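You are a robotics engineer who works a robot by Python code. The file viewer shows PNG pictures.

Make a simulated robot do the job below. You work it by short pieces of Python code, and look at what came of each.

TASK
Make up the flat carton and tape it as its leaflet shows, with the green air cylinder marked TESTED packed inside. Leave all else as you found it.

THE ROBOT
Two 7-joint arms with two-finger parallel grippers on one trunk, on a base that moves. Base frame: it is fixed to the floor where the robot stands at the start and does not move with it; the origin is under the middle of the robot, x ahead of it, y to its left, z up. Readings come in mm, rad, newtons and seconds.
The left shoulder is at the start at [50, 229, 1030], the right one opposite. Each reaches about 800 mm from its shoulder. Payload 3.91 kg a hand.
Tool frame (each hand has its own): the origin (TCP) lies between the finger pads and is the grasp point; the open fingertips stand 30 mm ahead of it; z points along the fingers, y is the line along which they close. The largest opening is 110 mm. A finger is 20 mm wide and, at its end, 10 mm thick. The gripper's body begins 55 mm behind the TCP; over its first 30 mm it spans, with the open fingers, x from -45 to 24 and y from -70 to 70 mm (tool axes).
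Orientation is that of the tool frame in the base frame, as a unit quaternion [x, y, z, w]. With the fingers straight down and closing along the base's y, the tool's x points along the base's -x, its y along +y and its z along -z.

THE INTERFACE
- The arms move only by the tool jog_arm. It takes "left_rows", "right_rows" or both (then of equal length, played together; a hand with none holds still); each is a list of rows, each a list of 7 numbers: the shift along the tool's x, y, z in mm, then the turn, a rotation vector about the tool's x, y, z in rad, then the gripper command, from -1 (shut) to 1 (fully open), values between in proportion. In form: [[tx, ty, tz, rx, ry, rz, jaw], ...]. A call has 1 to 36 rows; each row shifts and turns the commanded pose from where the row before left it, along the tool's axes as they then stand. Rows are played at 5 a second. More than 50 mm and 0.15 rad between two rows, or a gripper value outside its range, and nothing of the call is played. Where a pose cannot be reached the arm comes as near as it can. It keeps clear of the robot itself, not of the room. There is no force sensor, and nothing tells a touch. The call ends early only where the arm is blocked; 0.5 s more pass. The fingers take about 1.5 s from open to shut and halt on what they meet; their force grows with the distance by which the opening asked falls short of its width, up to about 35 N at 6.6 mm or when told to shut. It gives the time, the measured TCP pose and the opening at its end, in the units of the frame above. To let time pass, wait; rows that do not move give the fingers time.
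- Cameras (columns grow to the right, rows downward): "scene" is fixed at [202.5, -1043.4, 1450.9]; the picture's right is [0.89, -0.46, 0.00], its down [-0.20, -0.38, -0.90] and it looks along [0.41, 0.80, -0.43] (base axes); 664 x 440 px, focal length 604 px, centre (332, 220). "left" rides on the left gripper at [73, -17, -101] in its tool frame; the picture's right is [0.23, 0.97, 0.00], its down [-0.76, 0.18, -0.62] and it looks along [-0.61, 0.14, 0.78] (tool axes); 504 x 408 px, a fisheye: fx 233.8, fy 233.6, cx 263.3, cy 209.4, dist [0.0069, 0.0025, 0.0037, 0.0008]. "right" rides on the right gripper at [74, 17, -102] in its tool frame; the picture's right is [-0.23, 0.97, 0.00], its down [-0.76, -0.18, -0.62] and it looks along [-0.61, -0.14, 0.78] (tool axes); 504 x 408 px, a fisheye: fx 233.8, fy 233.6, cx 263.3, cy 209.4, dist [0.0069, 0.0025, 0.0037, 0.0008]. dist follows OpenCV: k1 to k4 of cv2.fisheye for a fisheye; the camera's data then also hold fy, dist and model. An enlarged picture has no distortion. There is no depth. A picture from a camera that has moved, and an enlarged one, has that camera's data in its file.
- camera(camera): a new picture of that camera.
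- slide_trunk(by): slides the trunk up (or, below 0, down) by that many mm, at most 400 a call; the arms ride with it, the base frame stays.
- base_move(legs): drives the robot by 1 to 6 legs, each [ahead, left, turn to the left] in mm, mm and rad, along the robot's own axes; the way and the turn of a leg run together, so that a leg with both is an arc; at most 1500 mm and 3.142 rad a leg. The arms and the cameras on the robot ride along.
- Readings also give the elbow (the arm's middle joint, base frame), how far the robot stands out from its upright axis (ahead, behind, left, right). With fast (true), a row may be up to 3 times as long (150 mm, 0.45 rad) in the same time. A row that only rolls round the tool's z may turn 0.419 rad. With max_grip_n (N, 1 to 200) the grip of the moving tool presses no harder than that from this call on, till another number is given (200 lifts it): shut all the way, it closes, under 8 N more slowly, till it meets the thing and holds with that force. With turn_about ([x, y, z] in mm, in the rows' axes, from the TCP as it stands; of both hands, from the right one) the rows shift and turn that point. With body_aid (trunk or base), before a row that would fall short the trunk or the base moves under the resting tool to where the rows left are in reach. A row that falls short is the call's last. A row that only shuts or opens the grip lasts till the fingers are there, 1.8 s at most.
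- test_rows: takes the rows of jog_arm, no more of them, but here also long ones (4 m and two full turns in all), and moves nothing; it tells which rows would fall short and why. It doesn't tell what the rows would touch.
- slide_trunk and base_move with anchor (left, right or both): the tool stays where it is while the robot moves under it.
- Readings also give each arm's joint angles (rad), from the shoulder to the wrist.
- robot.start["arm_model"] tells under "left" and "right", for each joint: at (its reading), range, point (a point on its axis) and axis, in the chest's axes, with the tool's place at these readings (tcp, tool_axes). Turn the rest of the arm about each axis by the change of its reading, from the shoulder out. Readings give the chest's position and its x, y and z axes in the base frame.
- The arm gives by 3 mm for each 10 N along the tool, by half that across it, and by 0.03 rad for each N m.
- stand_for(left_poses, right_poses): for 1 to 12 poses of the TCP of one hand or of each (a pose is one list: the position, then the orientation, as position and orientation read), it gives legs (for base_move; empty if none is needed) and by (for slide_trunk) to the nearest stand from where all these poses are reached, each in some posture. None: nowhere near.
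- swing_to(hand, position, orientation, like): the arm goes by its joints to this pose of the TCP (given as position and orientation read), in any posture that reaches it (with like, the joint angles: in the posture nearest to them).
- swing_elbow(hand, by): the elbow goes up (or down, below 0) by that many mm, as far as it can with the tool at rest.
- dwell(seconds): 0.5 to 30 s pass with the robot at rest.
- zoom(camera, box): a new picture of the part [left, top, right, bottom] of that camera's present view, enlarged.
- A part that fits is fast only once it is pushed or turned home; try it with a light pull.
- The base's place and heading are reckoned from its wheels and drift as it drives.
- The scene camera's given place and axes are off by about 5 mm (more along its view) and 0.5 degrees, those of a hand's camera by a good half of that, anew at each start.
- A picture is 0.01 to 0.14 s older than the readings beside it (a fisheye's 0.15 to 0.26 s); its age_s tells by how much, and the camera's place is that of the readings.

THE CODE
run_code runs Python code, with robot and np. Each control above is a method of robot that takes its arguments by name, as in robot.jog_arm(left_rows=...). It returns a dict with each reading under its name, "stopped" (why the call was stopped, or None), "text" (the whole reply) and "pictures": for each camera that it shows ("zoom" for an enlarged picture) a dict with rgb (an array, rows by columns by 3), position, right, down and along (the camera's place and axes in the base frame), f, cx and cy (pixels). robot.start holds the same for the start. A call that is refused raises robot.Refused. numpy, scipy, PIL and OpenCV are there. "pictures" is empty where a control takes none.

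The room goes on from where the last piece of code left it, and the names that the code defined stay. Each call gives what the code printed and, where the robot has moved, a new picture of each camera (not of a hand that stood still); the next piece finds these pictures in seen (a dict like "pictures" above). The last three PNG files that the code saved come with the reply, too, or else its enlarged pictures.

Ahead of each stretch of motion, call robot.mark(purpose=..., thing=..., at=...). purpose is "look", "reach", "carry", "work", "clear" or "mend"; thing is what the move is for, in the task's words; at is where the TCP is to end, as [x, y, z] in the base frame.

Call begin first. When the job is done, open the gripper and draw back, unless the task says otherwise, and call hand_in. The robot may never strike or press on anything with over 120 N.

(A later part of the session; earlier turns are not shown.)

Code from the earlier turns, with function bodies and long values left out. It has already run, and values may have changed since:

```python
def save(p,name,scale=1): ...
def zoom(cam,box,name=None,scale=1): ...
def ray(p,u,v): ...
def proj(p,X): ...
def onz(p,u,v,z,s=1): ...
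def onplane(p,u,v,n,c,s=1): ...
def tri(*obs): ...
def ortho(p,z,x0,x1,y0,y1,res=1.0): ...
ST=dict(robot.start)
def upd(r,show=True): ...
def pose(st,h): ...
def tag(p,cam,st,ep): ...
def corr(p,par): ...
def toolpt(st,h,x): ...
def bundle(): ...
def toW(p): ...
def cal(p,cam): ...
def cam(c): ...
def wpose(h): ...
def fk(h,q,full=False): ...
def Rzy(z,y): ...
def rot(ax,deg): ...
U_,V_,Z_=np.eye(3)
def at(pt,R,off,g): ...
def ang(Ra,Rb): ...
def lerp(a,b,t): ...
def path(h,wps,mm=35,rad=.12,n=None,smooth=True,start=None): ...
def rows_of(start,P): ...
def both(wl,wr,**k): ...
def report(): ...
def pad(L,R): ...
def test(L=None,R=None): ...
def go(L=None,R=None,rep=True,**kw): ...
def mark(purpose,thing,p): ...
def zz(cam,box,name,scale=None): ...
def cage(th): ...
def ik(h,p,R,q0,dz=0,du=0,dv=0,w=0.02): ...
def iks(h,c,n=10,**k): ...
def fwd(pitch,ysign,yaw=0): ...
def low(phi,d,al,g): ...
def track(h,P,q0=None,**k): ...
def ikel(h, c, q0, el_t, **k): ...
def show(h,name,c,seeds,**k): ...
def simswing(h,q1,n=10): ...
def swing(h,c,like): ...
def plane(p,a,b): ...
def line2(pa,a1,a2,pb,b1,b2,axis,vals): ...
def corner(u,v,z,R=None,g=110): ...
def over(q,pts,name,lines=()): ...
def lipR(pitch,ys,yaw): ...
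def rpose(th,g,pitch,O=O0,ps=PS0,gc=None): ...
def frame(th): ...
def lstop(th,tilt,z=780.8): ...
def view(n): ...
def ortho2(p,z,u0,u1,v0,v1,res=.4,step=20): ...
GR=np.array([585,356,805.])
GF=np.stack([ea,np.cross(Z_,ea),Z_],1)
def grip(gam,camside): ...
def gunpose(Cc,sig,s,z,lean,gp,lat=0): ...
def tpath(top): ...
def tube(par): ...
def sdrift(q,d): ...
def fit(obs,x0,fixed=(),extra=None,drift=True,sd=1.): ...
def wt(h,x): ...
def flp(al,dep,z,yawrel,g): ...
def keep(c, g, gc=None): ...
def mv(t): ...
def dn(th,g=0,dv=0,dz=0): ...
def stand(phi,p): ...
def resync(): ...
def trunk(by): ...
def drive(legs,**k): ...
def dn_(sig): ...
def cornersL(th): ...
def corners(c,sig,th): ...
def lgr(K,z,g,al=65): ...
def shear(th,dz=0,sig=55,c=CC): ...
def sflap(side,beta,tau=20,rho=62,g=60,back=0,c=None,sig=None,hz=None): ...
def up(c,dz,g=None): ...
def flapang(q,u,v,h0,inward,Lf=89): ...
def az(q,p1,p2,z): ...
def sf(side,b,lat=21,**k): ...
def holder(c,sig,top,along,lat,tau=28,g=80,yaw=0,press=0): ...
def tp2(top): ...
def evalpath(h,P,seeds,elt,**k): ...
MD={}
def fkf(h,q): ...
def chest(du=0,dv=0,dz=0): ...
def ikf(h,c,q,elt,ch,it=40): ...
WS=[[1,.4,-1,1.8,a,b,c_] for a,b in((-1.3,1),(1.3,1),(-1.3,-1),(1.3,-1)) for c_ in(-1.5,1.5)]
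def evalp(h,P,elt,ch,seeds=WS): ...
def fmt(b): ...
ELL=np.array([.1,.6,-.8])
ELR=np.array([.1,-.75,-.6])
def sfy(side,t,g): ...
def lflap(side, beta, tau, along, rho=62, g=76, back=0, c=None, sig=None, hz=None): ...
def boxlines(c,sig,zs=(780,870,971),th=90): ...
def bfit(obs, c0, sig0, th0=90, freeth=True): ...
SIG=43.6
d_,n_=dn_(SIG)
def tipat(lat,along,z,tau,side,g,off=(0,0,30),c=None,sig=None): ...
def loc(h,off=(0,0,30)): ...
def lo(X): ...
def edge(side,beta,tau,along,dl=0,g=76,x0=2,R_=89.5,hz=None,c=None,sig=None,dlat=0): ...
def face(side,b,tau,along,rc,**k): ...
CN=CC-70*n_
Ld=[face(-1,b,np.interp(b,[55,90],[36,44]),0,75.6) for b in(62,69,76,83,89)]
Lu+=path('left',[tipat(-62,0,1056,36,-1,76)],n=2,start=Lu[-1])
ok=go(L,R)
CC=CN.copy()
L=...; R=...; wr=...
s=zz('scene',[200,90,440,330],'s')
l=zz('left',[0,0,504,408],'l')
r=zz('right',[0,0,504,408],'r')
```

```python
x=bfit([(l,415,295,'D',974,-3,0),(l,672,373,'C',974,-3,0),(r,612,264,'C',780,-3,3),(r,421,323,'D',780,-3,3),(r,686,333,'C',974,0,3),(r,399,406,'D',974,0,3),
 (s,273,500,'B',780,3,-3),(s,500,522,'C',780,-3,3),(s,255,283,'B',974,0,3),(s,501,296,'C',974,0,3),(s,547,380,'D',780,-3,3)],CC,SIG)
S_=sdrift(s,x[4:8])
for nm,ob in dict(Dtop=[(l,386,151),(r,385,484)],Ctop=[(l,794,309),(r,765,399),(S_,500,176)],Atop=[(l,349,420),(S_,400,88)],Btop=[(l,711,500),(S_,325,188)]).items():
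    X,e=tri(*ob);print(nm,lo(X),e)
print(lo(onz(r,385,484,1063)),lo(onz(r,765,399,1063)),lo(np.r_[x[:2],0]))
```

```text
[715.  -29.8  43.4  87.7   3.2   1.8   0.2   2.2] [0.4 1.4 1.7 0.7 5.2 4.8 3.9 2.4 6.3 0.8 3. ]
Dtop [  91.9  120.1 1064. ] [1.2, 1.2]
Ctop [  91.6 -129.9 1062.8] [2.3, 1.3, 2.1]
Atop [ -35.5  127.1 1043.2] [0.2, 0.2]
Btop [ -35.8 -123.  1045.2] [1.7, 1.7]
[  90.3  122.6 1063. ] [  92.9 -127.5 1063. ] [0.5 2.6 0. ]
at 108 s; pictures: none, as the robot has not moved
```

```python
CC=np.array([712.5,-32.,0]);HX=975.
def fp(b,L,t=1.5,hx=None):
    b=np.radians(b);return 91.75-L*np.sin(b)+t*np.cos(b),(hx or HX)+L*np.cos(b)+t*np.sin(b)
def edge2(side,b,tau,along,dl=0,xo=4.5,g=80,dlat=0,dz=0,L=88.5):
    # xo: contact on the fingertip's end, counted outwards from its middle
    if b+tau<=90: la,z=fp(b,L-dl);o=xo
    else: la,z=fp(b,L-dl-(10-xo));o=10
    return tipat(side*la+dlat,along,z+dz,tau,side,g,off=(side*o,0,30))
def face2(side,b,tau,along,rc,back=0,g=76,dz=0,dlat=0):
    la,z=fp(b,rc,1.5+back);return tipat(side*la+dlat,along,z+dz,tau,side,g,off=(side*(10 if b+tau>90 else -10),0,30))
def roll2(side,b,tau,along,rc,**k): return face2(side,b,tau,along,rc+(0 if b+tau>90 else 20),**k)
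L=[roll2(-1,39,35,30,55,back=3)]+[roll2(-1,b,np.interp(b,[39,90],[35,44]),30,np.interp(b,[39,60],[55,54]),dz=-np.interp(b,[39,90],[0,4])) for b in(42,47,53,60,67,74,81,87,90)]
R=[edge2(1,0,18,30,-7),edge2(1,0,18,30,-1),edge2(1,.5,18,30,2),edge2(1,2,18,30,3.5)]
R+=[edge2(1,b,np.interp(b,[0,90],[18,15]),30,np.interp(b,[2,20,40,55,90],[3.5,3.5,1.5,0,0]),dz=-np.interp(b,[40,90],[0,4])) for b in(5,9,14,20,26,33,40,47,54,61,68,75,82,87,90)]
test(L,R);print(loc('left'))
for c in L[:4]+L[-1:]: print(lo(c[0]+c[1]@[0,0,30]))
for c in R[:2]+R[-1:]: print(lo(c[0]+c[1]@[0,0,30]))
```

```text
every row is in reach
[ -49.    30.2 1038.8]
[ -56.2   30.  1030.4]
[ -50.9   30.  1025.6]
[ -46.2   30.  1020.4]
[ -41.3   30.  1013.9]
[-30.6  30.  979.4]
[  89.    30.  1071.9]
[  89.    30.  1065.9]
[ -0.9  30.  975.1]
at 108 s; pictures: scene
```

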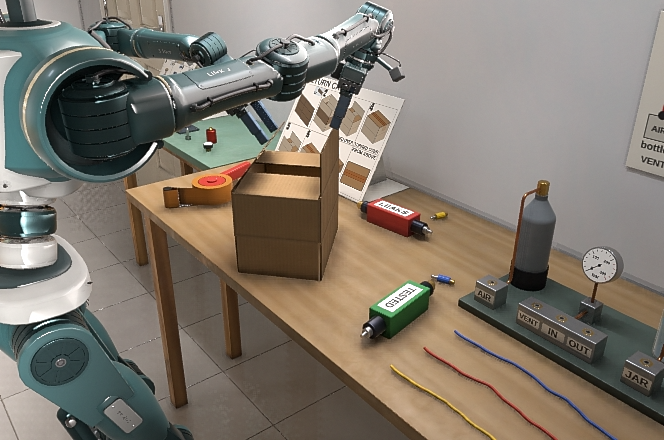

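```python
L=path('left',[L[0]],n=3)+L[1:]
mark('work','carton long flaps (fold shut)',R[-1])
go(L,R)
s=zz('scene',[200,90,440,330],'s');l=zz('left',[0,0,504,408],'l');r=zz('right',[0,0,504,408],'r')
sl=[(CC-130*d_+Z_*976.5,CC+130*d_+Z_*976.5)]
over(l,[],'l',boxlines(CC,SIG,(976,976))+sl);over(r,[],'r',boxlines(CC,SIG,(976,976))+sl);print(loc('left',(-10,0,30)),loc('right',(10,0,30)))
```

```text
left [ 699.8   24.  1002.9] err [ 1.  -1.9  1.9] rot [-0.012 -0.014  0.003] gap 77.1 q [ 1.32  0.74 -1.56  1.99 -2.23  0.82  0.63] elb [ 495.  397. 1165.]
right [ 737.3  -13.1 1005. ] err [-1.7  3.1  0.9] rot [ 0.014  0.011 -0.004] gap 80.5 q [ 1.34  0.1  -1.25  1.02  1.5  -1.66 -1.44] elb [ 562. -265. 1158.]
[-35.2  29.5 974.6] [  4.8  31.  973.4]
at 112 s; pictures: scene, right, left, s.png, l.png, r.png
```

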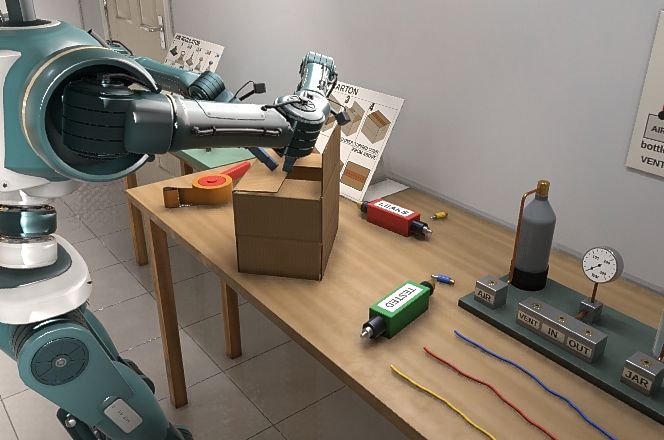

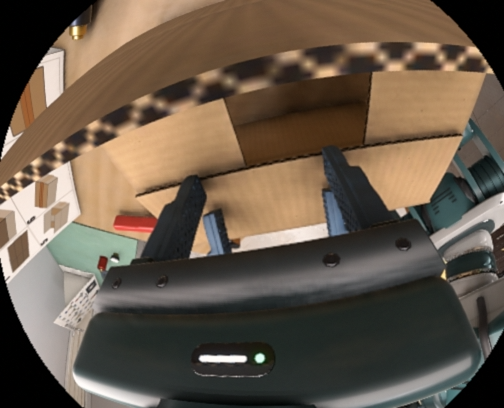

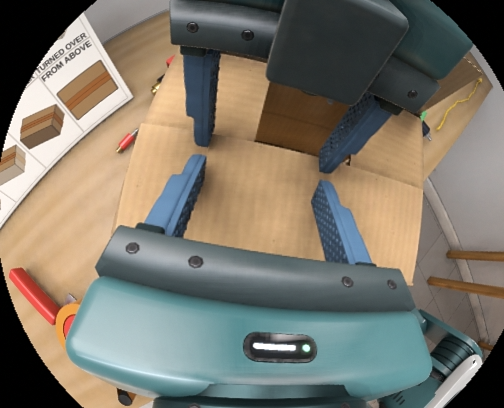

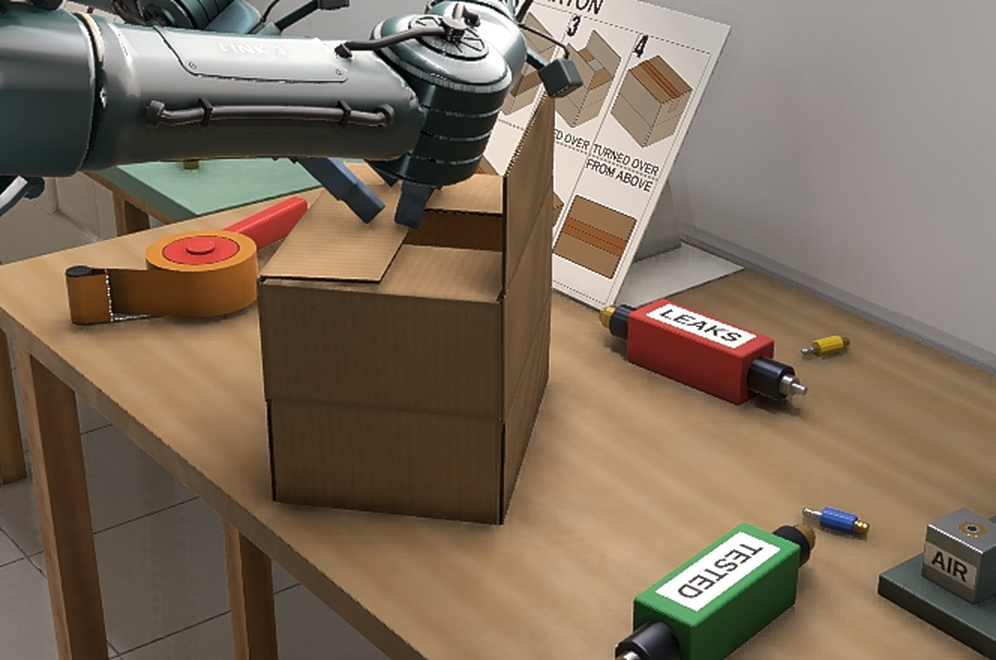

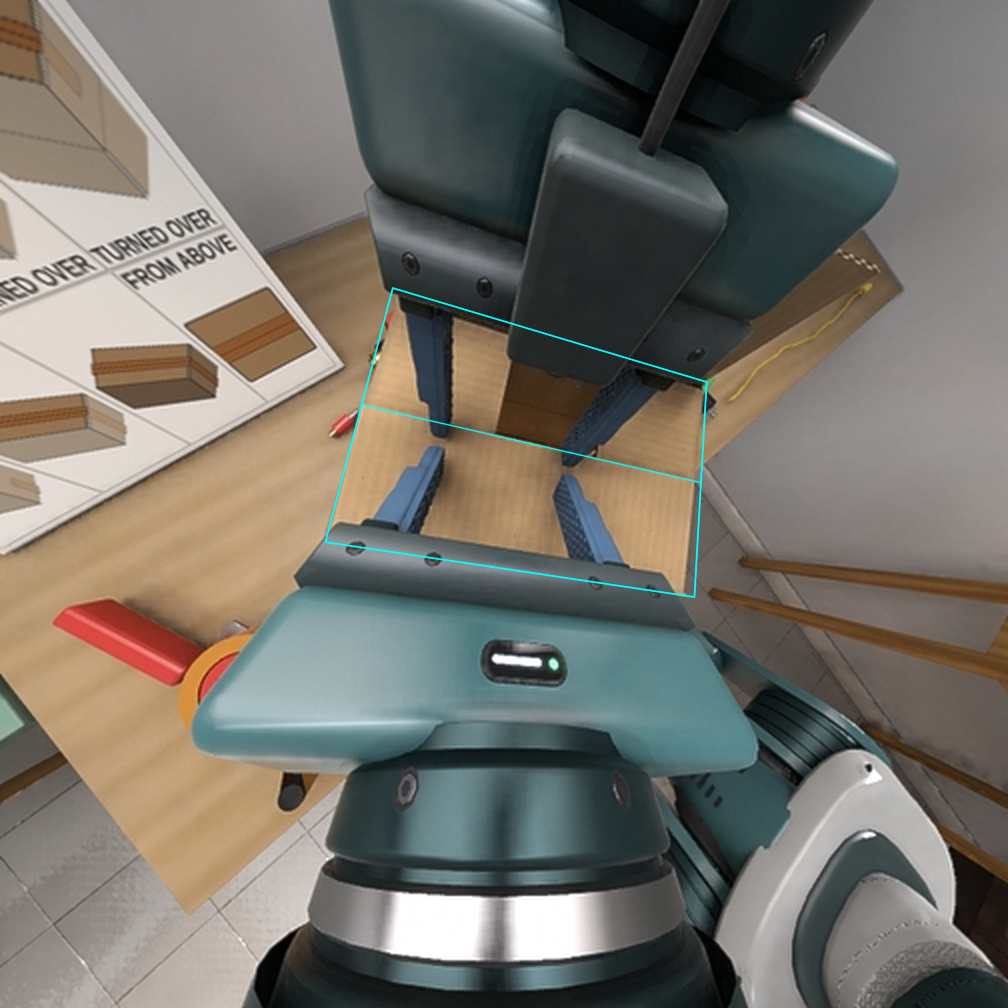

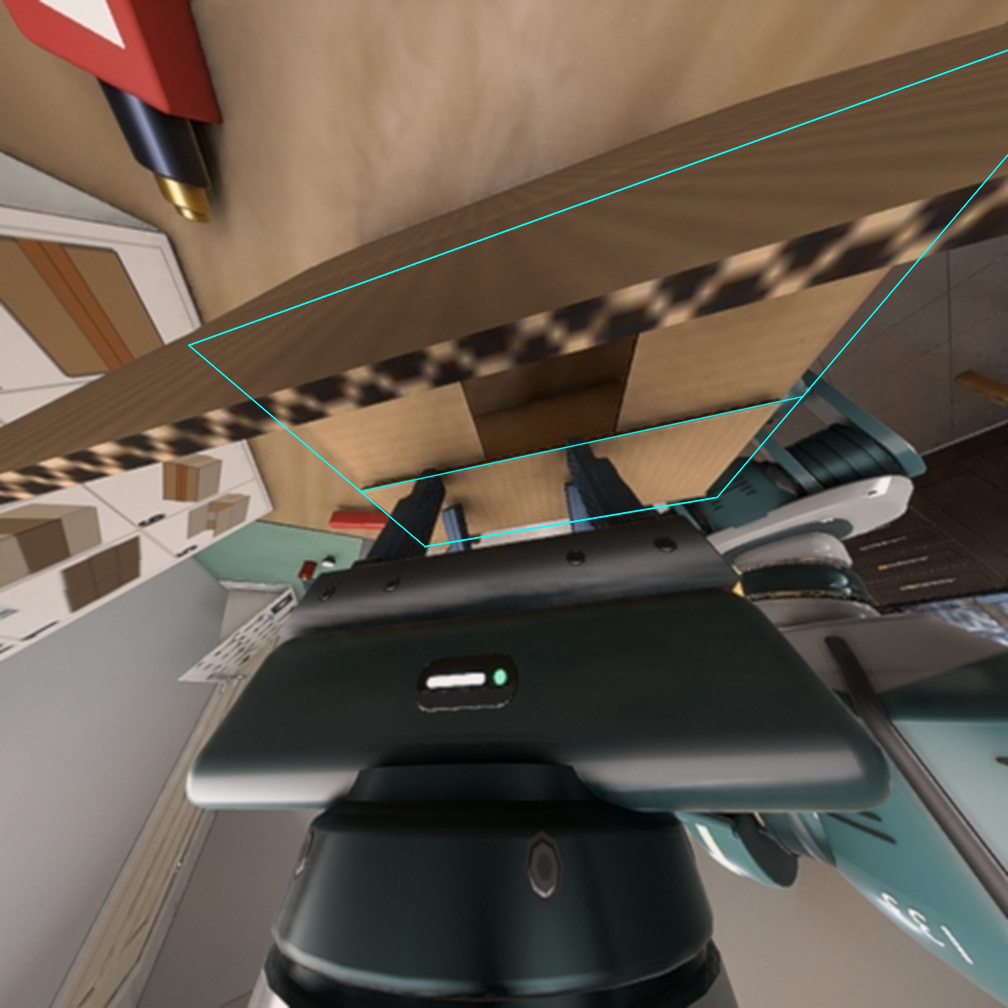

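```python
HX=973.5
wr=[tipat(6,30,1005,15,1,80),tipat(42,30,1060,15,1,80),tipat(72,30,1076,15,1,80),tipat(94,30,1072,15,1,80)]
R=path('right',wr,mm=24);test(R=R)
mark('mend','carton long flap (new contact on its top edge)',R[-1])
go(R=R)
r=zz('right',[150,150,400,300],'r');l=zz('left',[0,0,504,408],'l')
print(loc('right'),loc('right',(10,0,30)))
over(r,[wt('right',[-10,40,30]),wt('right',[10,40,30]),wt('right',[-10,-40,30]),wt('right',[10,-40,30])],'r',[(CC+91.75*n_-127*d_+Z_*1063.5,CC+91.75*n_+127*d_+Z_*1063.5)])
over(l,[wt('right',[-10,45,30]),wt('right',[10,45,30]),wt('right',[-10,-45,30]),wt('right',[10,-45,30])],'l',[(CC+91.75*n_-127*d_+Z_*1063.5,CC+91.75*n_+127*d_+Z_*1063.5)])
```

```text
every row is in reach
left [ 700.8   24.8 1004.1] err [ 2.  -1.2  3.1] rot [-0.012 -0.014  0.003] gap 77.1 q [ 1.32  0.74 -1.56  1.99 -2.23  0.82  0.63] elb [ 495.  397. 1165.]
right [ 803.7  -84.7 1101.6] err [-0.7  0.3  0.6] rot [ 0.014  0.011 -0.004] gap 80.4 q [ 1.57  0.04 -1.18  0.57  1.52 -1.84 -1.77] elb [ 572. -247. 1228.]
[  92.8   29.8 1072.8] [ 102.4   29.8 1070. ]
at 114 s; pictures: scene, right, r.png, l.png
```

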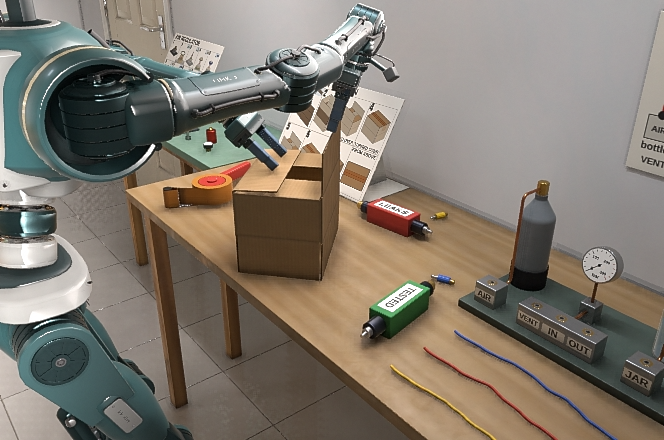

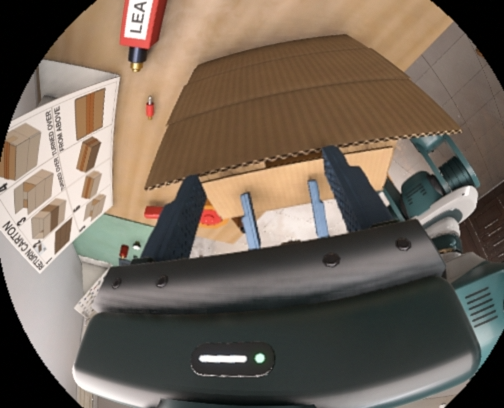

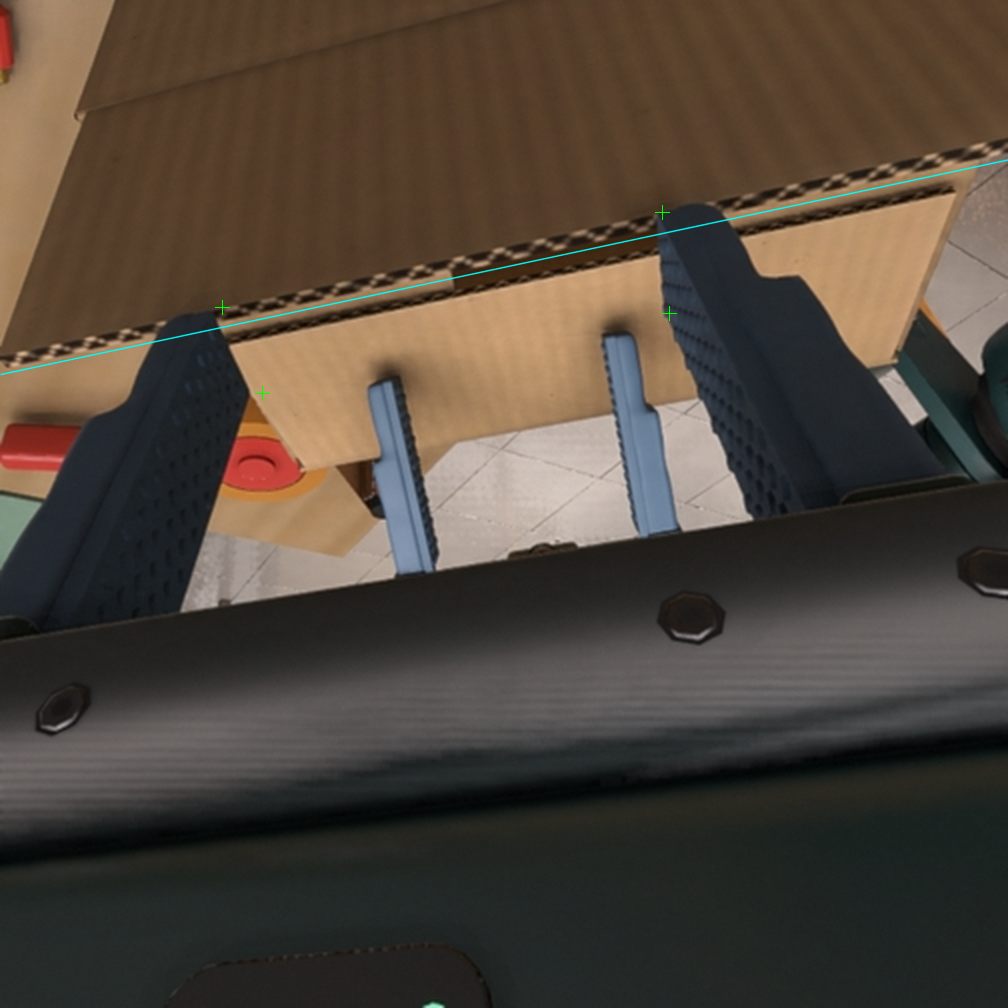

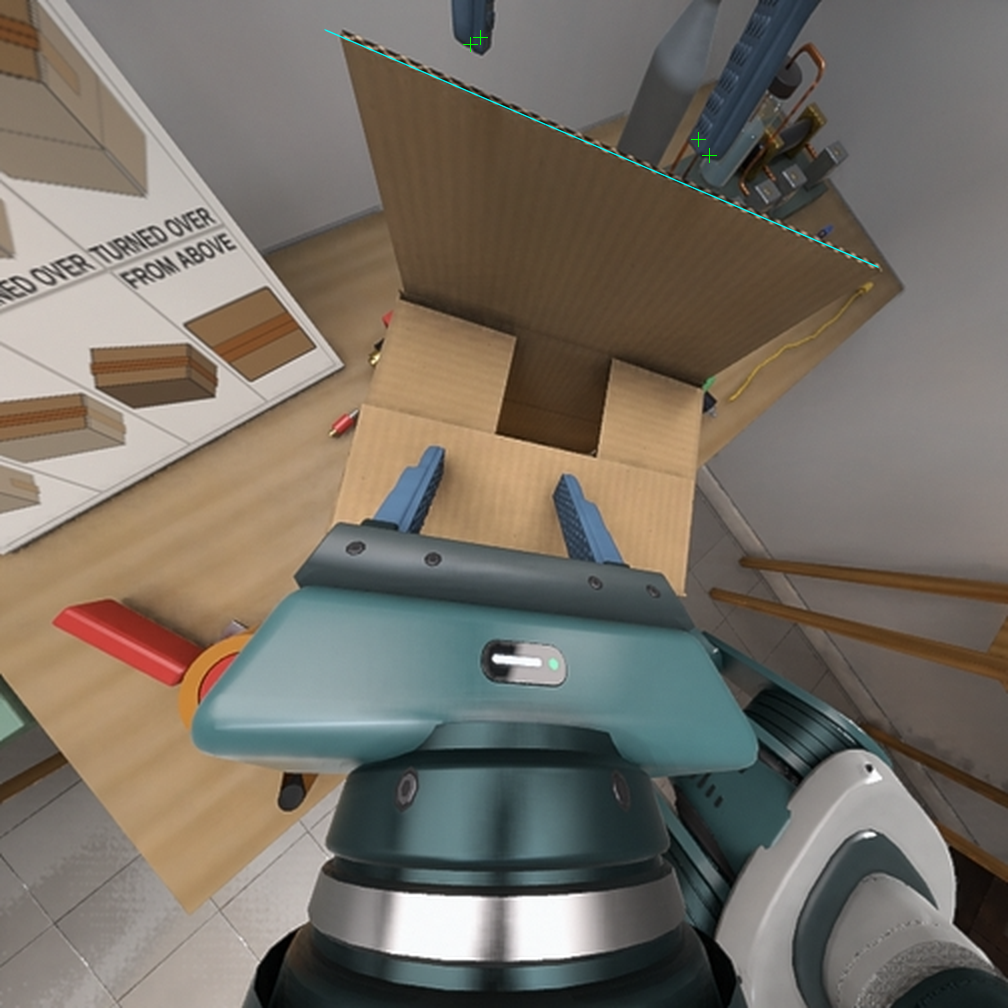

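```python
k=dict(xo=-2.5,L=90.3)
R=[edge2(1,-1.5,17,30,-5,**k),edge2(1,-1.5,18,30,0,**k),edge2(1,0,18,30,2,**k),edge2(1,3,18,30,3,**k)]
R+=[edge2(1,b,18,30,np.interp(b,[2,20,40,55,90],[3,3,1.5,0,0]),**k) for b in(7,12,18,25,32,39)]
test(R=R)
mark('work','carton long flap (fold shut)',edge2(1,90,15,30,**k))
go(R=R)
r=zz('right',[150,150,400,300],'r');s=zz('scene',[230,110,370,250],'s')
print(loc('right'),loc('right',(10,0,30)))
over(r,[wt('right',[-10,40,30]),wt('right',[10,40,30]),wt('right',[-10,-40,30]),wt('right',[10,-40,30])],'r')
```

```text
every row is in reach
left [ 699.6   26.4 1003. ] err [0.8 0.5 2. ] rot [-0.012 -0.013 -0.001] gap 76.6 q [ 1.32  0.74 -1.56  1.99 -2.23  0.82  0.62] elb [ 496.  402. 1161.]
right [ 767.7  -46.4 1074.6] err [-0.1  0.2  3.4] rot [ 0.006  0.007 -0.008] gap 80.4 q [ 1.47  0.09 -1.19  0.84  1.58 -1.78 -1.56] elb [ 571. -265. 1199.]
[  38.9   30.1 1046.2] [  48.4   30.  1043. ]
at 116 s; pictures: scene, right, s.png, r.png
```

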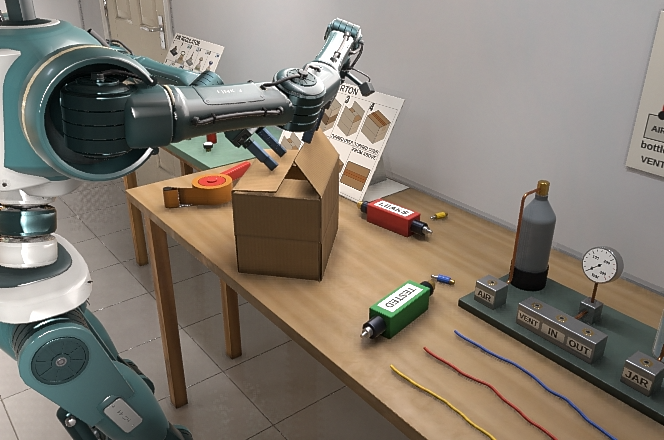

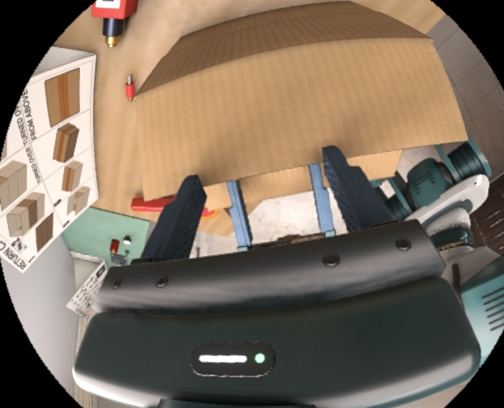

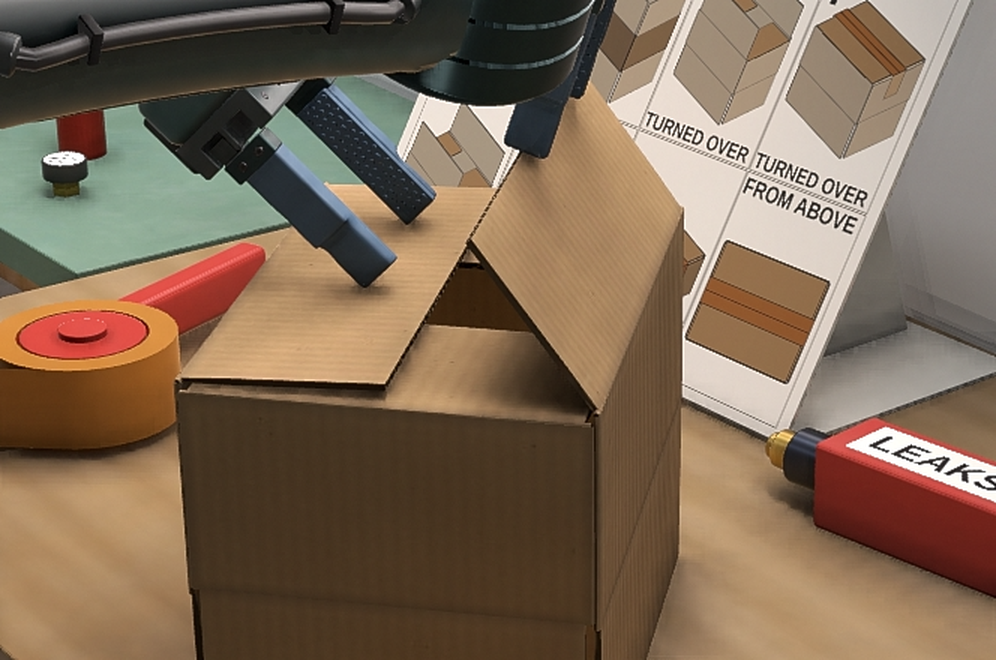

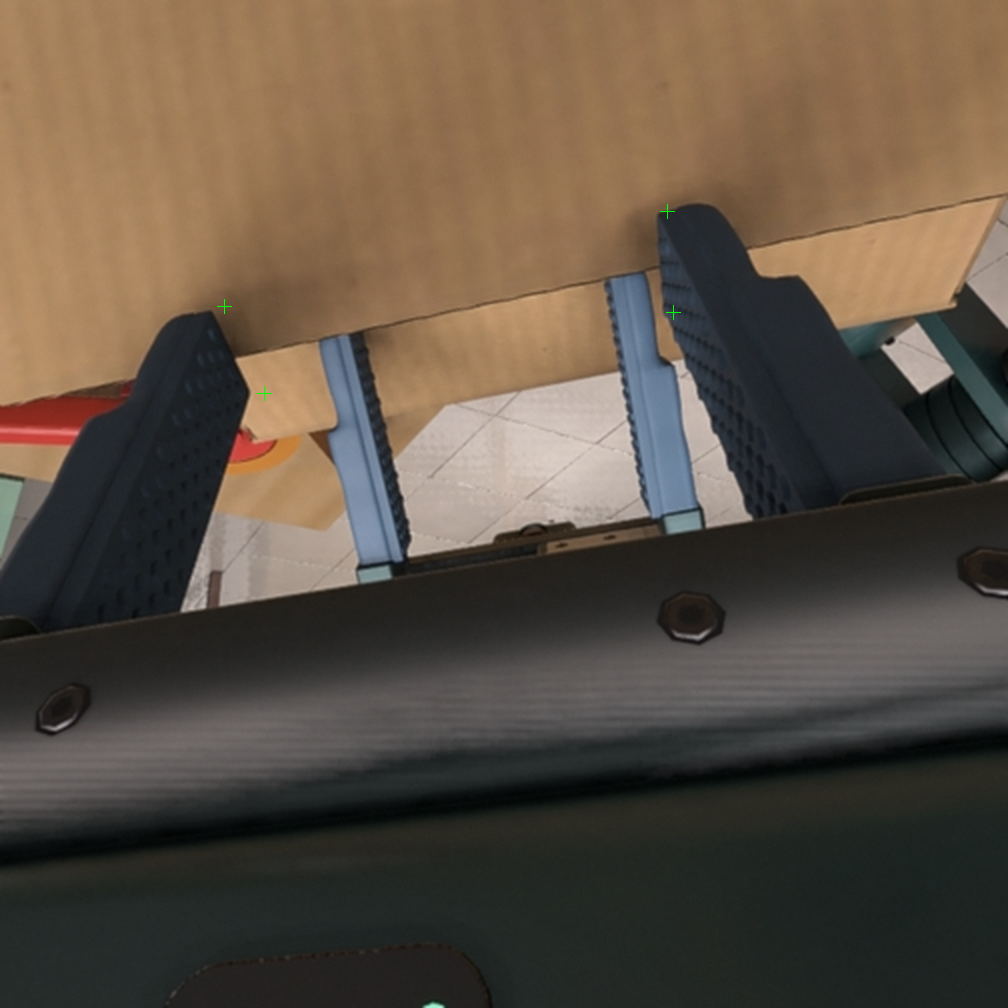

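```python
k=dict(xo=-1.5,L=90.3)
R=[edge2(1,b,np.interp(b,[39,90],[18,10]),30,np.interp(b,[39,55],[1.5,0]),dz=-np.interp(b,[40,90],[0,4]),dlat=-np.interp(b,[60,90],[0,1.5]),**k) for b in(46,53,60,67,74,80,85,89,91)]
print(lo(R[-1][0]+R[-1][1]@[0,0,30]))
go(R=R)
l=zz('left',[150,100,400,260],'l');s=zz('scene',[230,110,370,250],'s');r=zz('right',[0,0,504,408],'r')
print(loc('right'),loc('right',(10,0,30)))
```

```text
[  1.6  30.  971.4]
left [ 699.8   26.3 1002.7] err [1.  0.4 1.7] rot [-0.012 -0.013 -0.001] gap 76.6 q [ 1.32  0.74 -1.56  1.99 -2.23  0.82  0.62] elb [ 497.  398. 1164.]
right [ 738.1  -16.5 1005.2] err [-0.8 -0.3  4.3] rot [ 0.016  0.012 -0.003] gap 80.2 q [ 1.35  0.1  -1.28  1.06  1.44 -1.66 -1.4 ] elb [ 565. -268. 1160.]
[  0.6  29.3 975.8] [ 10.5  29.2 973.8]
at 118 s; pictures: scene, right, l.png, s.png, r.png
```

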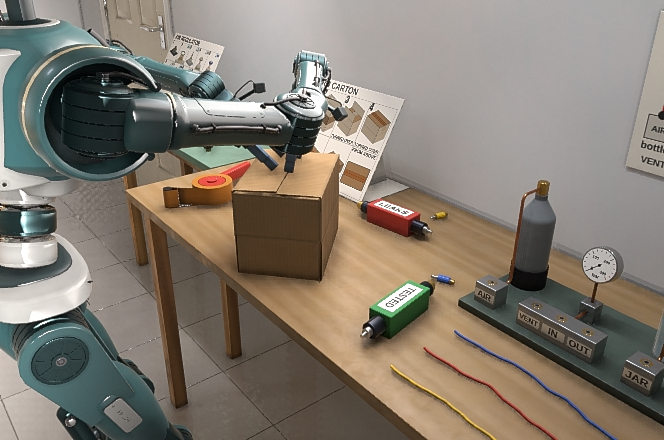

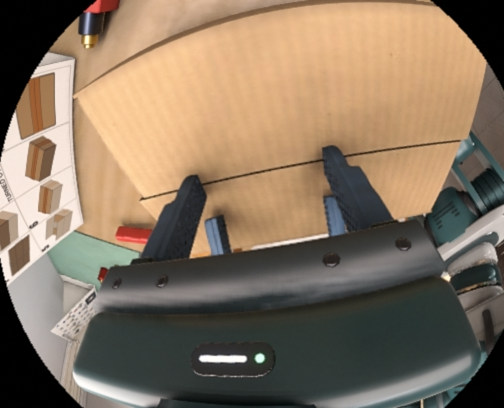

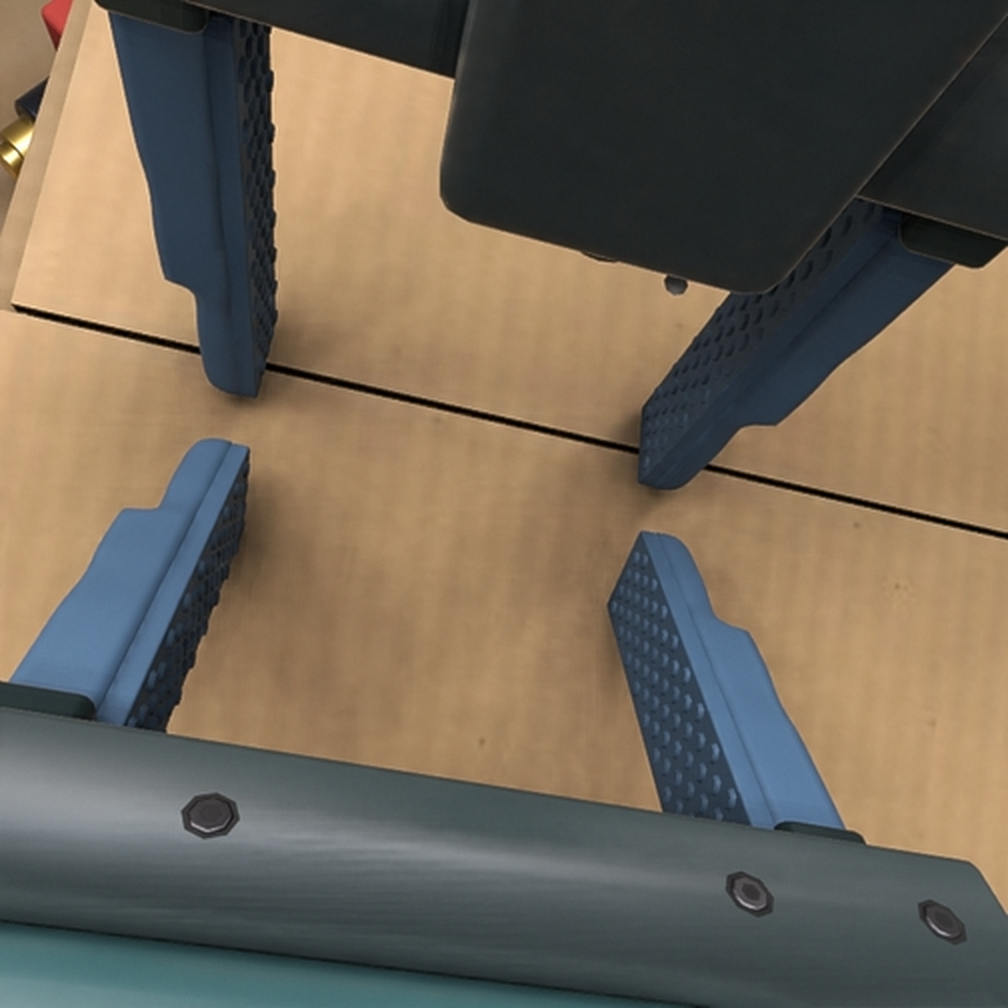

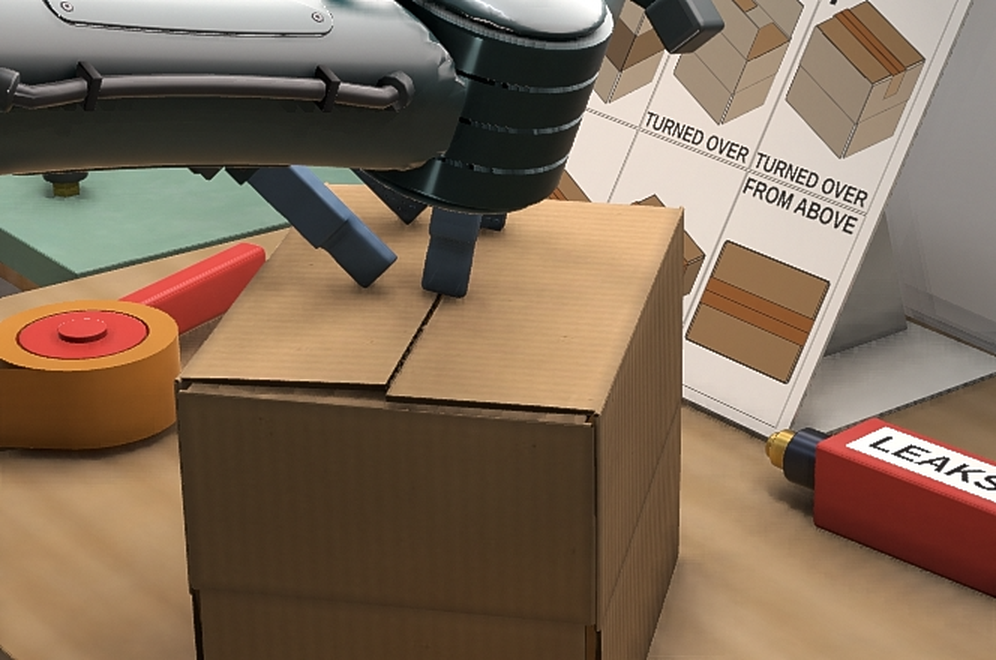

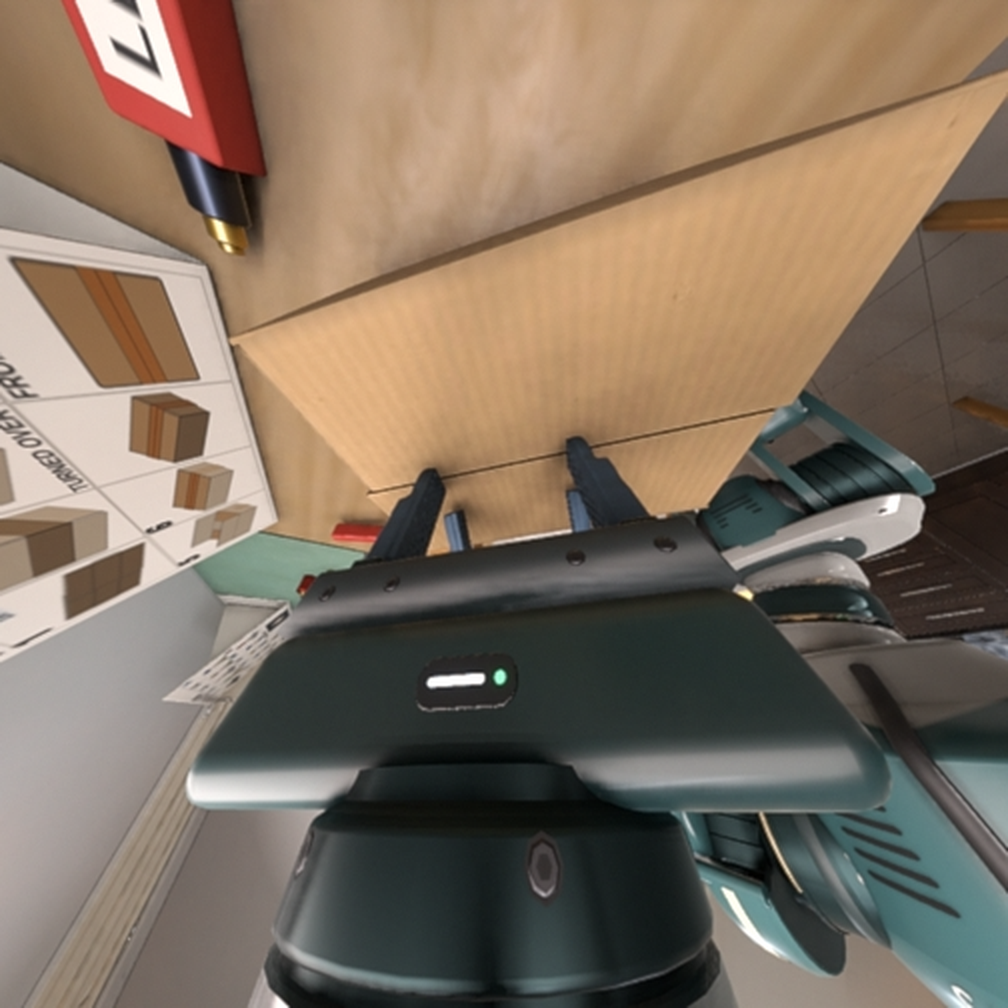

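```python
TOP=975.5
print(GF.round(2),GR)
hold=tipat(6.5,30,966.5,28,1,80,off=(10,0,30))
q=track('right',path('right',[hold],rad=.05))
pts=fk('right',q,True)[2]
for p in pts: print(lo(p))
print({k:v for k,v in ST.items() if 'chest' in k or 'stand' in k or 'trunk' in k})
gp=grip(0,1);print(gp)
P=[gunpose(CC,SIG,s_,z_,l_,gp) for s_,z_,l_ in tp2(TOP)]
b=evalp('left',P,ELL,chest());print(fmt(b));print(b[4].round(2));print([lo(e) for e in b[5]])
for c in P: print(lo(c[0]),c[0].round(0),lo(c[0]+c[1]@[83,-17,-112]),c[1][:,0].round(2))
```

```text
[[ 0.98  0.19  0.  ]
 [-0.19  0.98  0.  ]
 [ 0.   -0.    1.  ]] [585. 356. 805.]
track err 0.0 min margin 0.32 [ 1.3   0.08 -1.16  0.85  1.6  -1.69 -1.59] elbow [ 561. -260. 1147.]
[-198.9 -435.8 1222.9]
[-152.2 -480.2 1222.9]
[ -85.1 -420.9 1197.9]
[  60.7 -267.3 1146.7]
[  85.8 -172.5 1146.7]
[ 100.9   30.  1165.5]
[  75.1   30.  1116.9]
{'trunk travel left (down, up)': [-443.0, 60.0], 'stands out': [604.0, 295.0, 483.0, 312.0], 'chest position': [210.6, 14.2, 1222.9], 'chest axes': [[0.9836, 0.1801, 0.0008], [-0.1801, 0.9836, 0.0], [-0.0008, -0.0001, 1.0]]}
(array([187.249,  48.279,   0.   ]), array([[-0.867, -0.498,  0.   ],
       [-0.498,  0.867,  0.   ],
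       [ 0.   ,  0.   , -1.   ]]))
e0 m0.26(j4) st0.7 j6 0.53
[[ 0.39  0.05 -1.21  2.15 -0.45 -0.88  0.53]
 [ 0.5  -0.01 -1.12  2.23 -0.28 -1.03  0.51]
 [ 0.58  0.06 -1.    2.26 -0.09 -1.03  0.65]
 [ 0.64  0.33 -0.71  2.15  0.38 -0.78  0.63]
 [ 0.69  0.46 -0.5   1.81  1.06 -0.59  0.4 ]
 [ 0.84  0.47 -0.45  1.3   1.72 -0.64 -0.02]
 [ 0.88  0.46 -0.47  1.12  1.9  -0.68 -0.14]
 [ 0.83  0.42 -0.51  0.95  2.15 -0.69 -0.44]
 [ 0.69  0.47 -0.48  1.4   1.74 -0.53 -0.38]]
[array([-394.8,  -76.9,  938.5]), array([-360.7,  -67.9,  954.6]), array([-361.7,  -32.4,  969.7]), array([-415.8,   33.6,  993.4]), array([-444.3,   64.9, 1017.2]), array([-428.3,   87.2, 1049.5]), array([-419.9,   89.9, 1056.3]), array([-415.3,   79.3, 1042.9]), array([-446.6,   66.7, 1018.8])]
[   0.  -226.4 1100. ] [ 549. -188. 1100.] [-112.  -228.6 1015.3] [ 0.13  0.12 -0.98]
[   0.  -210.9 1156.6] [ 560. -177. 1157.] [-112.  -220.4 1072.4] [ 0.06  0.06 -1.  ]
[  -0.  -165.4 1177.6] [ 593. -146. 1178.] [-112.  -189.4 1096.4] [-0.06 -0.06 -1.  ]
[  -0.   -31.8 1180.9] [ 689.  -54. 1181.] [-112.   -69.6 1105. ] [-0.19 -0.18 -0.97]
[   0.   114.4 1169.8] [ 795.   47. 1170.] [-112.    53.  1111.5] [-0.41 -0.39 -0.82]
[   0.   244.9 1143. ] [ 890.  137. 1143.] [-112.   169.1 1105.2] [-0.57 -0.54 -0.62]
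[  -0.   273.5 1118.2] [ 911.  157. 1118.] [-112.   194.2 1088.5] [-0.61 -0.58 -0.53]
[  -0.   278.4 1043.5] [ 914.  160. 1044.] [-112.   198.1 1016.6] [-0.63 -0.6  -0.5 ]
[  -0.   207.4 1087.8] [ 863.  111. 1088.] [-112.   146.  1029.5] [-0.41 -0.39 -0.82]
at 118 s; pictures: none, as the robot has not moved
```

```python
print(ELL,ELR,len(WS)); print(np.round(MD['left'][7],2).tolist())
def chest2(du,dv,dz,yaw):
    c,R=chest(du,dv,dz);return c,rot(Z_,yaw)@R
def armpts(h,q,ch):
    P,Rt,pts,axs=fkf(h,q);W=ch[0]+pts@ch[1].T;Pw=ch[0]+ch[1]@P;Rw=ch[1]@Rt
    S=[(W[1]+(W[3]-W[1])*t,52) for t in np.linspace(0,.8,6)]+[(W[3],58)]+[(W[3]+(W[5]-W[3])*t,45) for t in np.linspace(.2,.9,8)]+[(W[5],52)]
    S+=[(Pw+Rw@[0,0,-130],42)]+[(Pw+Rw@[0,y,-80],32) for y in(-45,0,45)]+[(Pw+Rw@[-28,0,-75],22),(Pw+Rw@[83,17 if h=='right' else -17,-112],20)]+[(Pw+Rw@[0,y,z],12) for y in(-45,45) for z in(-35,-10,18)]
    return np.array([s[0] for s in S]),np.array([s[1] for s in S])
def gunpts(c,gp):
    F=c[1]@gp[1].T;o=c[0]-F@gp[0]
    S=[([0,0,z],13) for z in(-15,15)]+[([122+35*np.cos(t),35*np.sin(t),z],19) for t in np.arange(0,6.2,.78) for z in(-10,10)]+[([157+101*t,31+55*t,0],21) for t in np.linspace(0,1,6)]+[([50,0,z],20) for z in(-10,10)]
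    S2=[(c[0]+c[1]@[0,y,18],13) for y in(-17,17)]
    return np.array([o+F@s[0] for s in S]+[s[0] for s in S2]),np.array([s[1] for s in S+S2])
def clr(A,B): return (np.linalg.norm(A[0][:,None]-B[0][None],axis=2)-A[1][:,None]-B[1][None]).min()
pick=[np.array([778,368,805.]),GF@gp[1],60]
def dens(tp,k=2):
    out=[]
    for a,b in zip(tp,tp[1:]): out+=[tuple(np.array(a)+(np.array(b)-a)*t/k) for t in range(k)]
    return out+[tp[-1]]
tpA=[(-160,TOP-50,-40),(-143,TOP-50,-40),(-143,TOP,-35),(-130,TOP+12,-28),(-85,TOP+12,-25)]
GA=[gunpose(CC,SIG,*t,gp) for t in dens(tpA)]
PL=[gunpose(CC,SIG,*t,gp) for t in tp2(TOP)]
qR=np.array(ST['right_joint angles'])
for du,dv,yaw in[(0,0,0),(40,40,0),(60,30,0),(40,0,0),(30,0,10),(50,20,8),(60,0,12),(80,40,0),(70,20,10)]:
    ch=chest2(du,dv,0,yaw);o=[]
    for tau,al in((28,30),(38,30)):
        hd=tipat(6,al,973,tau,1,80,off=(10,0,30))
        q,e,el=ikf('right',hd,qR,ch[1]@np.array([0,-1,-.2]),ch,80);A=armpts('right',q,ch)
        o.append((round(e),round(min(clr(A,gunpts(c,gp)) for c in GA))))
    bl=evalp('left',PL,ELL,ch);bp=evalp('left',[pick,up(pick,120)],ELL,ch)
    print((du,dv,yaw),o,fmt(bl),'|',fmt(bp))
```

```text
[ 0.1  0.6 -0.8] [ 0.1  -0.75 -0.6 ] 8
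[[-1.15, 2.97], [-0.4, 2.57], [-2.57, 2.57], [0.03, 2.51], [-2.86, 2.86], [-2.01, 2.01], [-3.0, 3.0]]
(0, 0, 0) [(0, -16), (0, -24)] e0 m0.26(j4) st0.7 j6 0.53 | e0 m0.22(j6) st0.3 j6 1.44
(40, 40, 0) [(0, -6), (0, -7)] e0 m0.25(j2) st0.7 j6 0.45 | e0 m0.11(j6) st0.3 j6 1.57
(60, 30, 0) [(0, -1), (0, 0)] e0 m0.21(j4) st0.7 j6 0.47 | e0 m0.08(j6) st0.3 j6 1.59
(40, 0, 0) [(0, 9), (0, 9)] e0 m0.16(j4) st0.7 j6 0.52 | e0 m0.13(j6) st0.3 j6 1.55
(30, 0, 10) [(0, 10), (0, 12)] e0 m0.27(j2) st0.7 j6 0.53 | e0 m0.25(j6) st0.4 j6 1.40
(50, 20, 8) [(0, 6), (0, 7)] e0 m0.23(j2) st0.7 j6 0.49 | e0 m0.17(j6) st0.3 j6 1.51
(60, 0, 12) [(0, 8), (0, 11)] e0 m0.24(j4) st0.7 j6 0.52 | e0 m0.20(j6) st0.3 j6 1.48
(80, 40, 0) [(0, -1), (0, 1)] e0 m0.17(j4) st0.7 j6 0.45 | e0 m0.05(j6) st0.3 j6 1.62
(70, 20, 10) [(0, -1), (0, 2)] e0 m0.20(j2) st0.7 j6 0.49 | e0 m0.14(j6) st0.3 j6 1.54
at 118 s; pictures: none, as the robot has not moved
```

```python
def clr2(A,Bs):
    D=np.array([(np.linalg.norm(A[0][:,None]-B[0][None],axis=2)-A[1][:,None]-B[1][None]).min(1) for B in Bs])
    return D[:,:6].min(),D[:,6].min(),D[:,7:16].min(),D[:,16:].min()
GB=[gunpts(c,gp) for c in GA]
for du,dv,yaw in[(0,0,0),(40,0,0),(30,-30,0),(30,0,10),(30,-30,10),(30,-30,20),(50,-20,15),(10,-40,15),(10,-40,25)]:
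    ch=chest2(du,dv,0,yaw);o=[]
    for tau,al in((28,30),):
        hd=tipat(6,al,973,tau,1,80,off=(10,0,30))
        for ez in(-1.5,-.6,0,.6):
            q,e,el=ikf('right',hd,qR,np.array([0.3,-1,ez]),ch,80);A=armpts('right',q,ch)
            o.append((round(e),[round(x_) for x_ in clr2(A,GB)]))
    bl=evalp('left',PL,ELL,ch);bp=evalp('left',[pick,up(pick,120)],ELL,ch)
    print((du,dv,yaw),o,fmt(bl),'|',fmt(bp))
```

```text
(0, 0, 0) [(0, [-23, -55, -31, 46]), (0, [-18, -18, -7, 46]), (0, [-10, -3, 7, 46]), (0, [8, -5, 5, 46])] e0 m0.26(j4) st0.7 j6 0.53 | e0 m0.22(j6) st0.3 j6 1.44
(40, 0, 0) [(0, [-31, -24, -3, 46]), (0, [4, 19, 28, 46]), (0, [14, 48, 36, 46]), (0, [27, 41, 37, 46])] e0 m0.16(j4) st0.7 j6 0.52 | e0 m0.13(j6) st0.3 j6 1.55
(30, -30, 0) [(0, [-18, -26, -5, 46]), (0, [6, 16, 24, 46]), (0, [18, 40, 32, 46]), (0, [30, 34, 33, 46])] e0 m0.10(j4) st0.7 j6 0.58 | e0 m0.17(j6) st0.3 j6 1.50
(30, 0, 10) [(0, [-32, -7, 10, 46]), (0, [4, 41, 41, 46]), (0, [16, 76, 47, 46]), (0, [31, 67, 49, 46])] e0 m0.27(j2) st0.7 j6 0.53 | e0 m0.25(j6) st0.4 j6 1.40
(30, -30, 10) [(0, [-20, 4, 18, 46]), (0, [18, 50, 44, 46]), (0, [29, 82, 50, 46]), (0, [42, 73, 51, 46])] e0 m0.22(j4) st0.7 j6 0.59 | e0 m0.28(j6) st0.5 j6 1.34
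(30, -30, 20) [(0, [-20, 21, 30, 46]), (0, [9, 76, 56, 46]), (0, [21, 111, 62, 46]), (0, [36, 101, 63, 46])] e51 m0.01(j5) st0.7 j6 0.59 | none
(50, -20, 15) [(0, [-20, 24, 32, 46]), (0, [9, 78, 57, 46]), (0, [21, 113, 63, 46]), (0, [36, 104, 64, 46])] e0 m0.25(j4) st0.7 j6 0.57 | e0 m0.27(j6) st0.4 j6 1.36
(10, -40, 15) [(0, [-20, 3, 17, 46]), (0, [18, 50, 44, 46]), (0, [29, 82, 49, 46]), (0, [43, 71, 51, 46])] e23 m0.01(j5) st1.5 j6 0.47 | none
(10, -40, 25) [(0, [-22, 17, 28, 46]), (0, [9, 72, 55, 46]), (0, [21, 109, 61, 46]), (0, [36, 97, 62, 46])] e49 m0.23(j2) st1.0 j6 0.60 | none
at 118 s; pictures: none, as the robot has not moved
```

```python
for du,dv,yaw in[(38,-22,8),(42,-28,10),(35,-30,7)]:
    ch=chest2(du,dv,0,yaw);o=[]
    hd=tipat(6,30,973,28,1,80,off=(10,0,30))
    for ez in(0,.3,.6):
        q,e,el=ikf('right',hd,qR,np.array([0.3,-1,ez]),ch,80);A=armpts('right',q,ch)
        o.append((round(e),[round(x_) for x_ in clr2(A,GB)],el.round(0)))
    bl=evalp('left',PL,ELL,ch);bp=evalp('left',[pick,up(pick,120)],ELL,ch)
    print((du,dv,yaw),o,fmt(bl),'|',fmt(bp),bp[4].round(2),q.round(2))
    print(bl[4].round(2))
a=zz('scene',[0,100,330,440],'a')
```

```text
(38, -22, 8) [(0, [27, 82, 50, 46], array([ 632., -330., 1198.])), (0, [34, 81, 51, 46], array([ 634., -322., 1243.])), (0, [41, 73, 51, 46], array([ 632., -306., 1280.]))] e0 m0.20(j4) st0.7 j6 0.56 | e0 m0.22(j6) st0.3 j6 1.44 [[ 0.88  0.37 -0.56  0.67  0.66 -1.44  0.22]
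 [ 0.93  0.45 -0.47  1.    0.66 -1.78  0.3 ]] [ 1.8   0.32 -2.14  1.3   2.47 -1.12 -1.58]
[[ 0.32  0.03 -1.3   2.22 -0.43 -0.86  0.45]
 [ 0.43 -0.05 -1.21  2.29 -0.25 -1.03  0.43]
 [ 0.53  0.01 -1.07  2.32 -0.06 -1.04  0.59]
 [ 0.64  0.28 -0.77  2.19  0.44 -0.79  0.59]
 [ 0.71  0.4  -0.57  1.84  1.11 -0.61  0.36]
 [ 0.87  0.4  -0.53  1.32  1.76 -0.66 -0.04]
 [ 0.9   0.38 -0.54  1.14  1.92 -0.7  -0.15]
 [ 0.85  0.35 -0.59  0.97  2.15 -0.71 -0.43]
 [ 0.72  0.41 -0.56  1.42  1.76 -0.56 -0.4 ]]
(42, -28, 10) [(0, [30, 93, 55, 46], array([ 643., -337., 1198.])), (0, [36, 92, 56, 46], array([ 645., -328., 1246.])), (0, [41, 84, 56, 46], array([ 642., -312., 1284.]))] e0 m0.19(j4) st0.7 j6 0.58 | e0 m0.24(j6) st0.4 j6 1.41 [[ 0.92  0.33 -0.59  0.6   0.66 -1.41  0.19]
 [ 0.96  0.42 -0.5   0.96  0.66 -1.77  0.28]] [ 1.82  0.36 -2.15  1.35  2.47 -1.09 -1.55]
[[ 0.32  0.03 -1.31  2.22 -0.4  -0.85  0.43]
 [ 0.42 -0.05 -1.22  2.3  -0.23 -1.02  0.41]
 [ 0.53  0.01 -1.08  2.32 -0.03 -1.03  0.57]
 [ 0.64  0.26 -0.78  2.19  0.47 -0.78  0.56]
 [ 0.73  0.38 -0.59  1.82  1.15 -0.61  0.33]
 [ 0.89  0.38 -0.55  1.29  1.78 -0.67 -0.07]
 [ 0.92  0.35 -0.57  1.1   1.95 -0.72 -0.17]
 [ 0.88  0.32 -0.61  0.93  2.17 -0.73 -0.45]
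 [ 0.74  0.38 -0.59  1.39  1.79 -0.58 -0.42]]
(35, -30, 7) [(0, [28, 77, 47, 46], array([ 628., -327., 1197.])), (0, [35, 76, 49, 46], array([ 629., -319., 1241.])), (0, [41, 67, 49, 46], array([ 627., -304., 1276.]))] e0 m0.17(j4) st0.7 j6 0.58 | e0 m0.23(j6) st0.3 j6 1.43 [[ 0.89  0.39 -0.54  0.65  0.66 -1.43  0.19]
 [ 0.92  0.48 -0.45  0.99  0.65 -1.78  0.28]] [ 1.78  0.27 -2.12  1.24  2.48 -1.14 -1.58]
[[ 0.33  0.07 -1.28  2.24 -0.42 -0.86  0.46]
 [ 0.43 -0.02 -1.19  2.32 -0.24 -1.03  0.44]
 [ 0.53  0.05 -1.05  2.34 -0.05 -1.04  0.59]
 [ 0.62  0.31 -0.74  2.21  0.46 -0.78  0.58]
 [ 0.7   0.43 -0.54  1.84  1.14 -0.62  0.34]
 [ 0.86  0.43 -0.5   1.31  1.77 -0.68 -0.05]
 [ 0.89  0.41 -0.52  1.13  1.93 -0.72 -0.16]
 [ 0.85  0.37 -0.57  0.96  2.16 -0.73 -0.44]
 [ 0.71  0.43 -0.54  1.42  1.78 -0.58 -0.41]]
at 118 s; pictures: a.png
```

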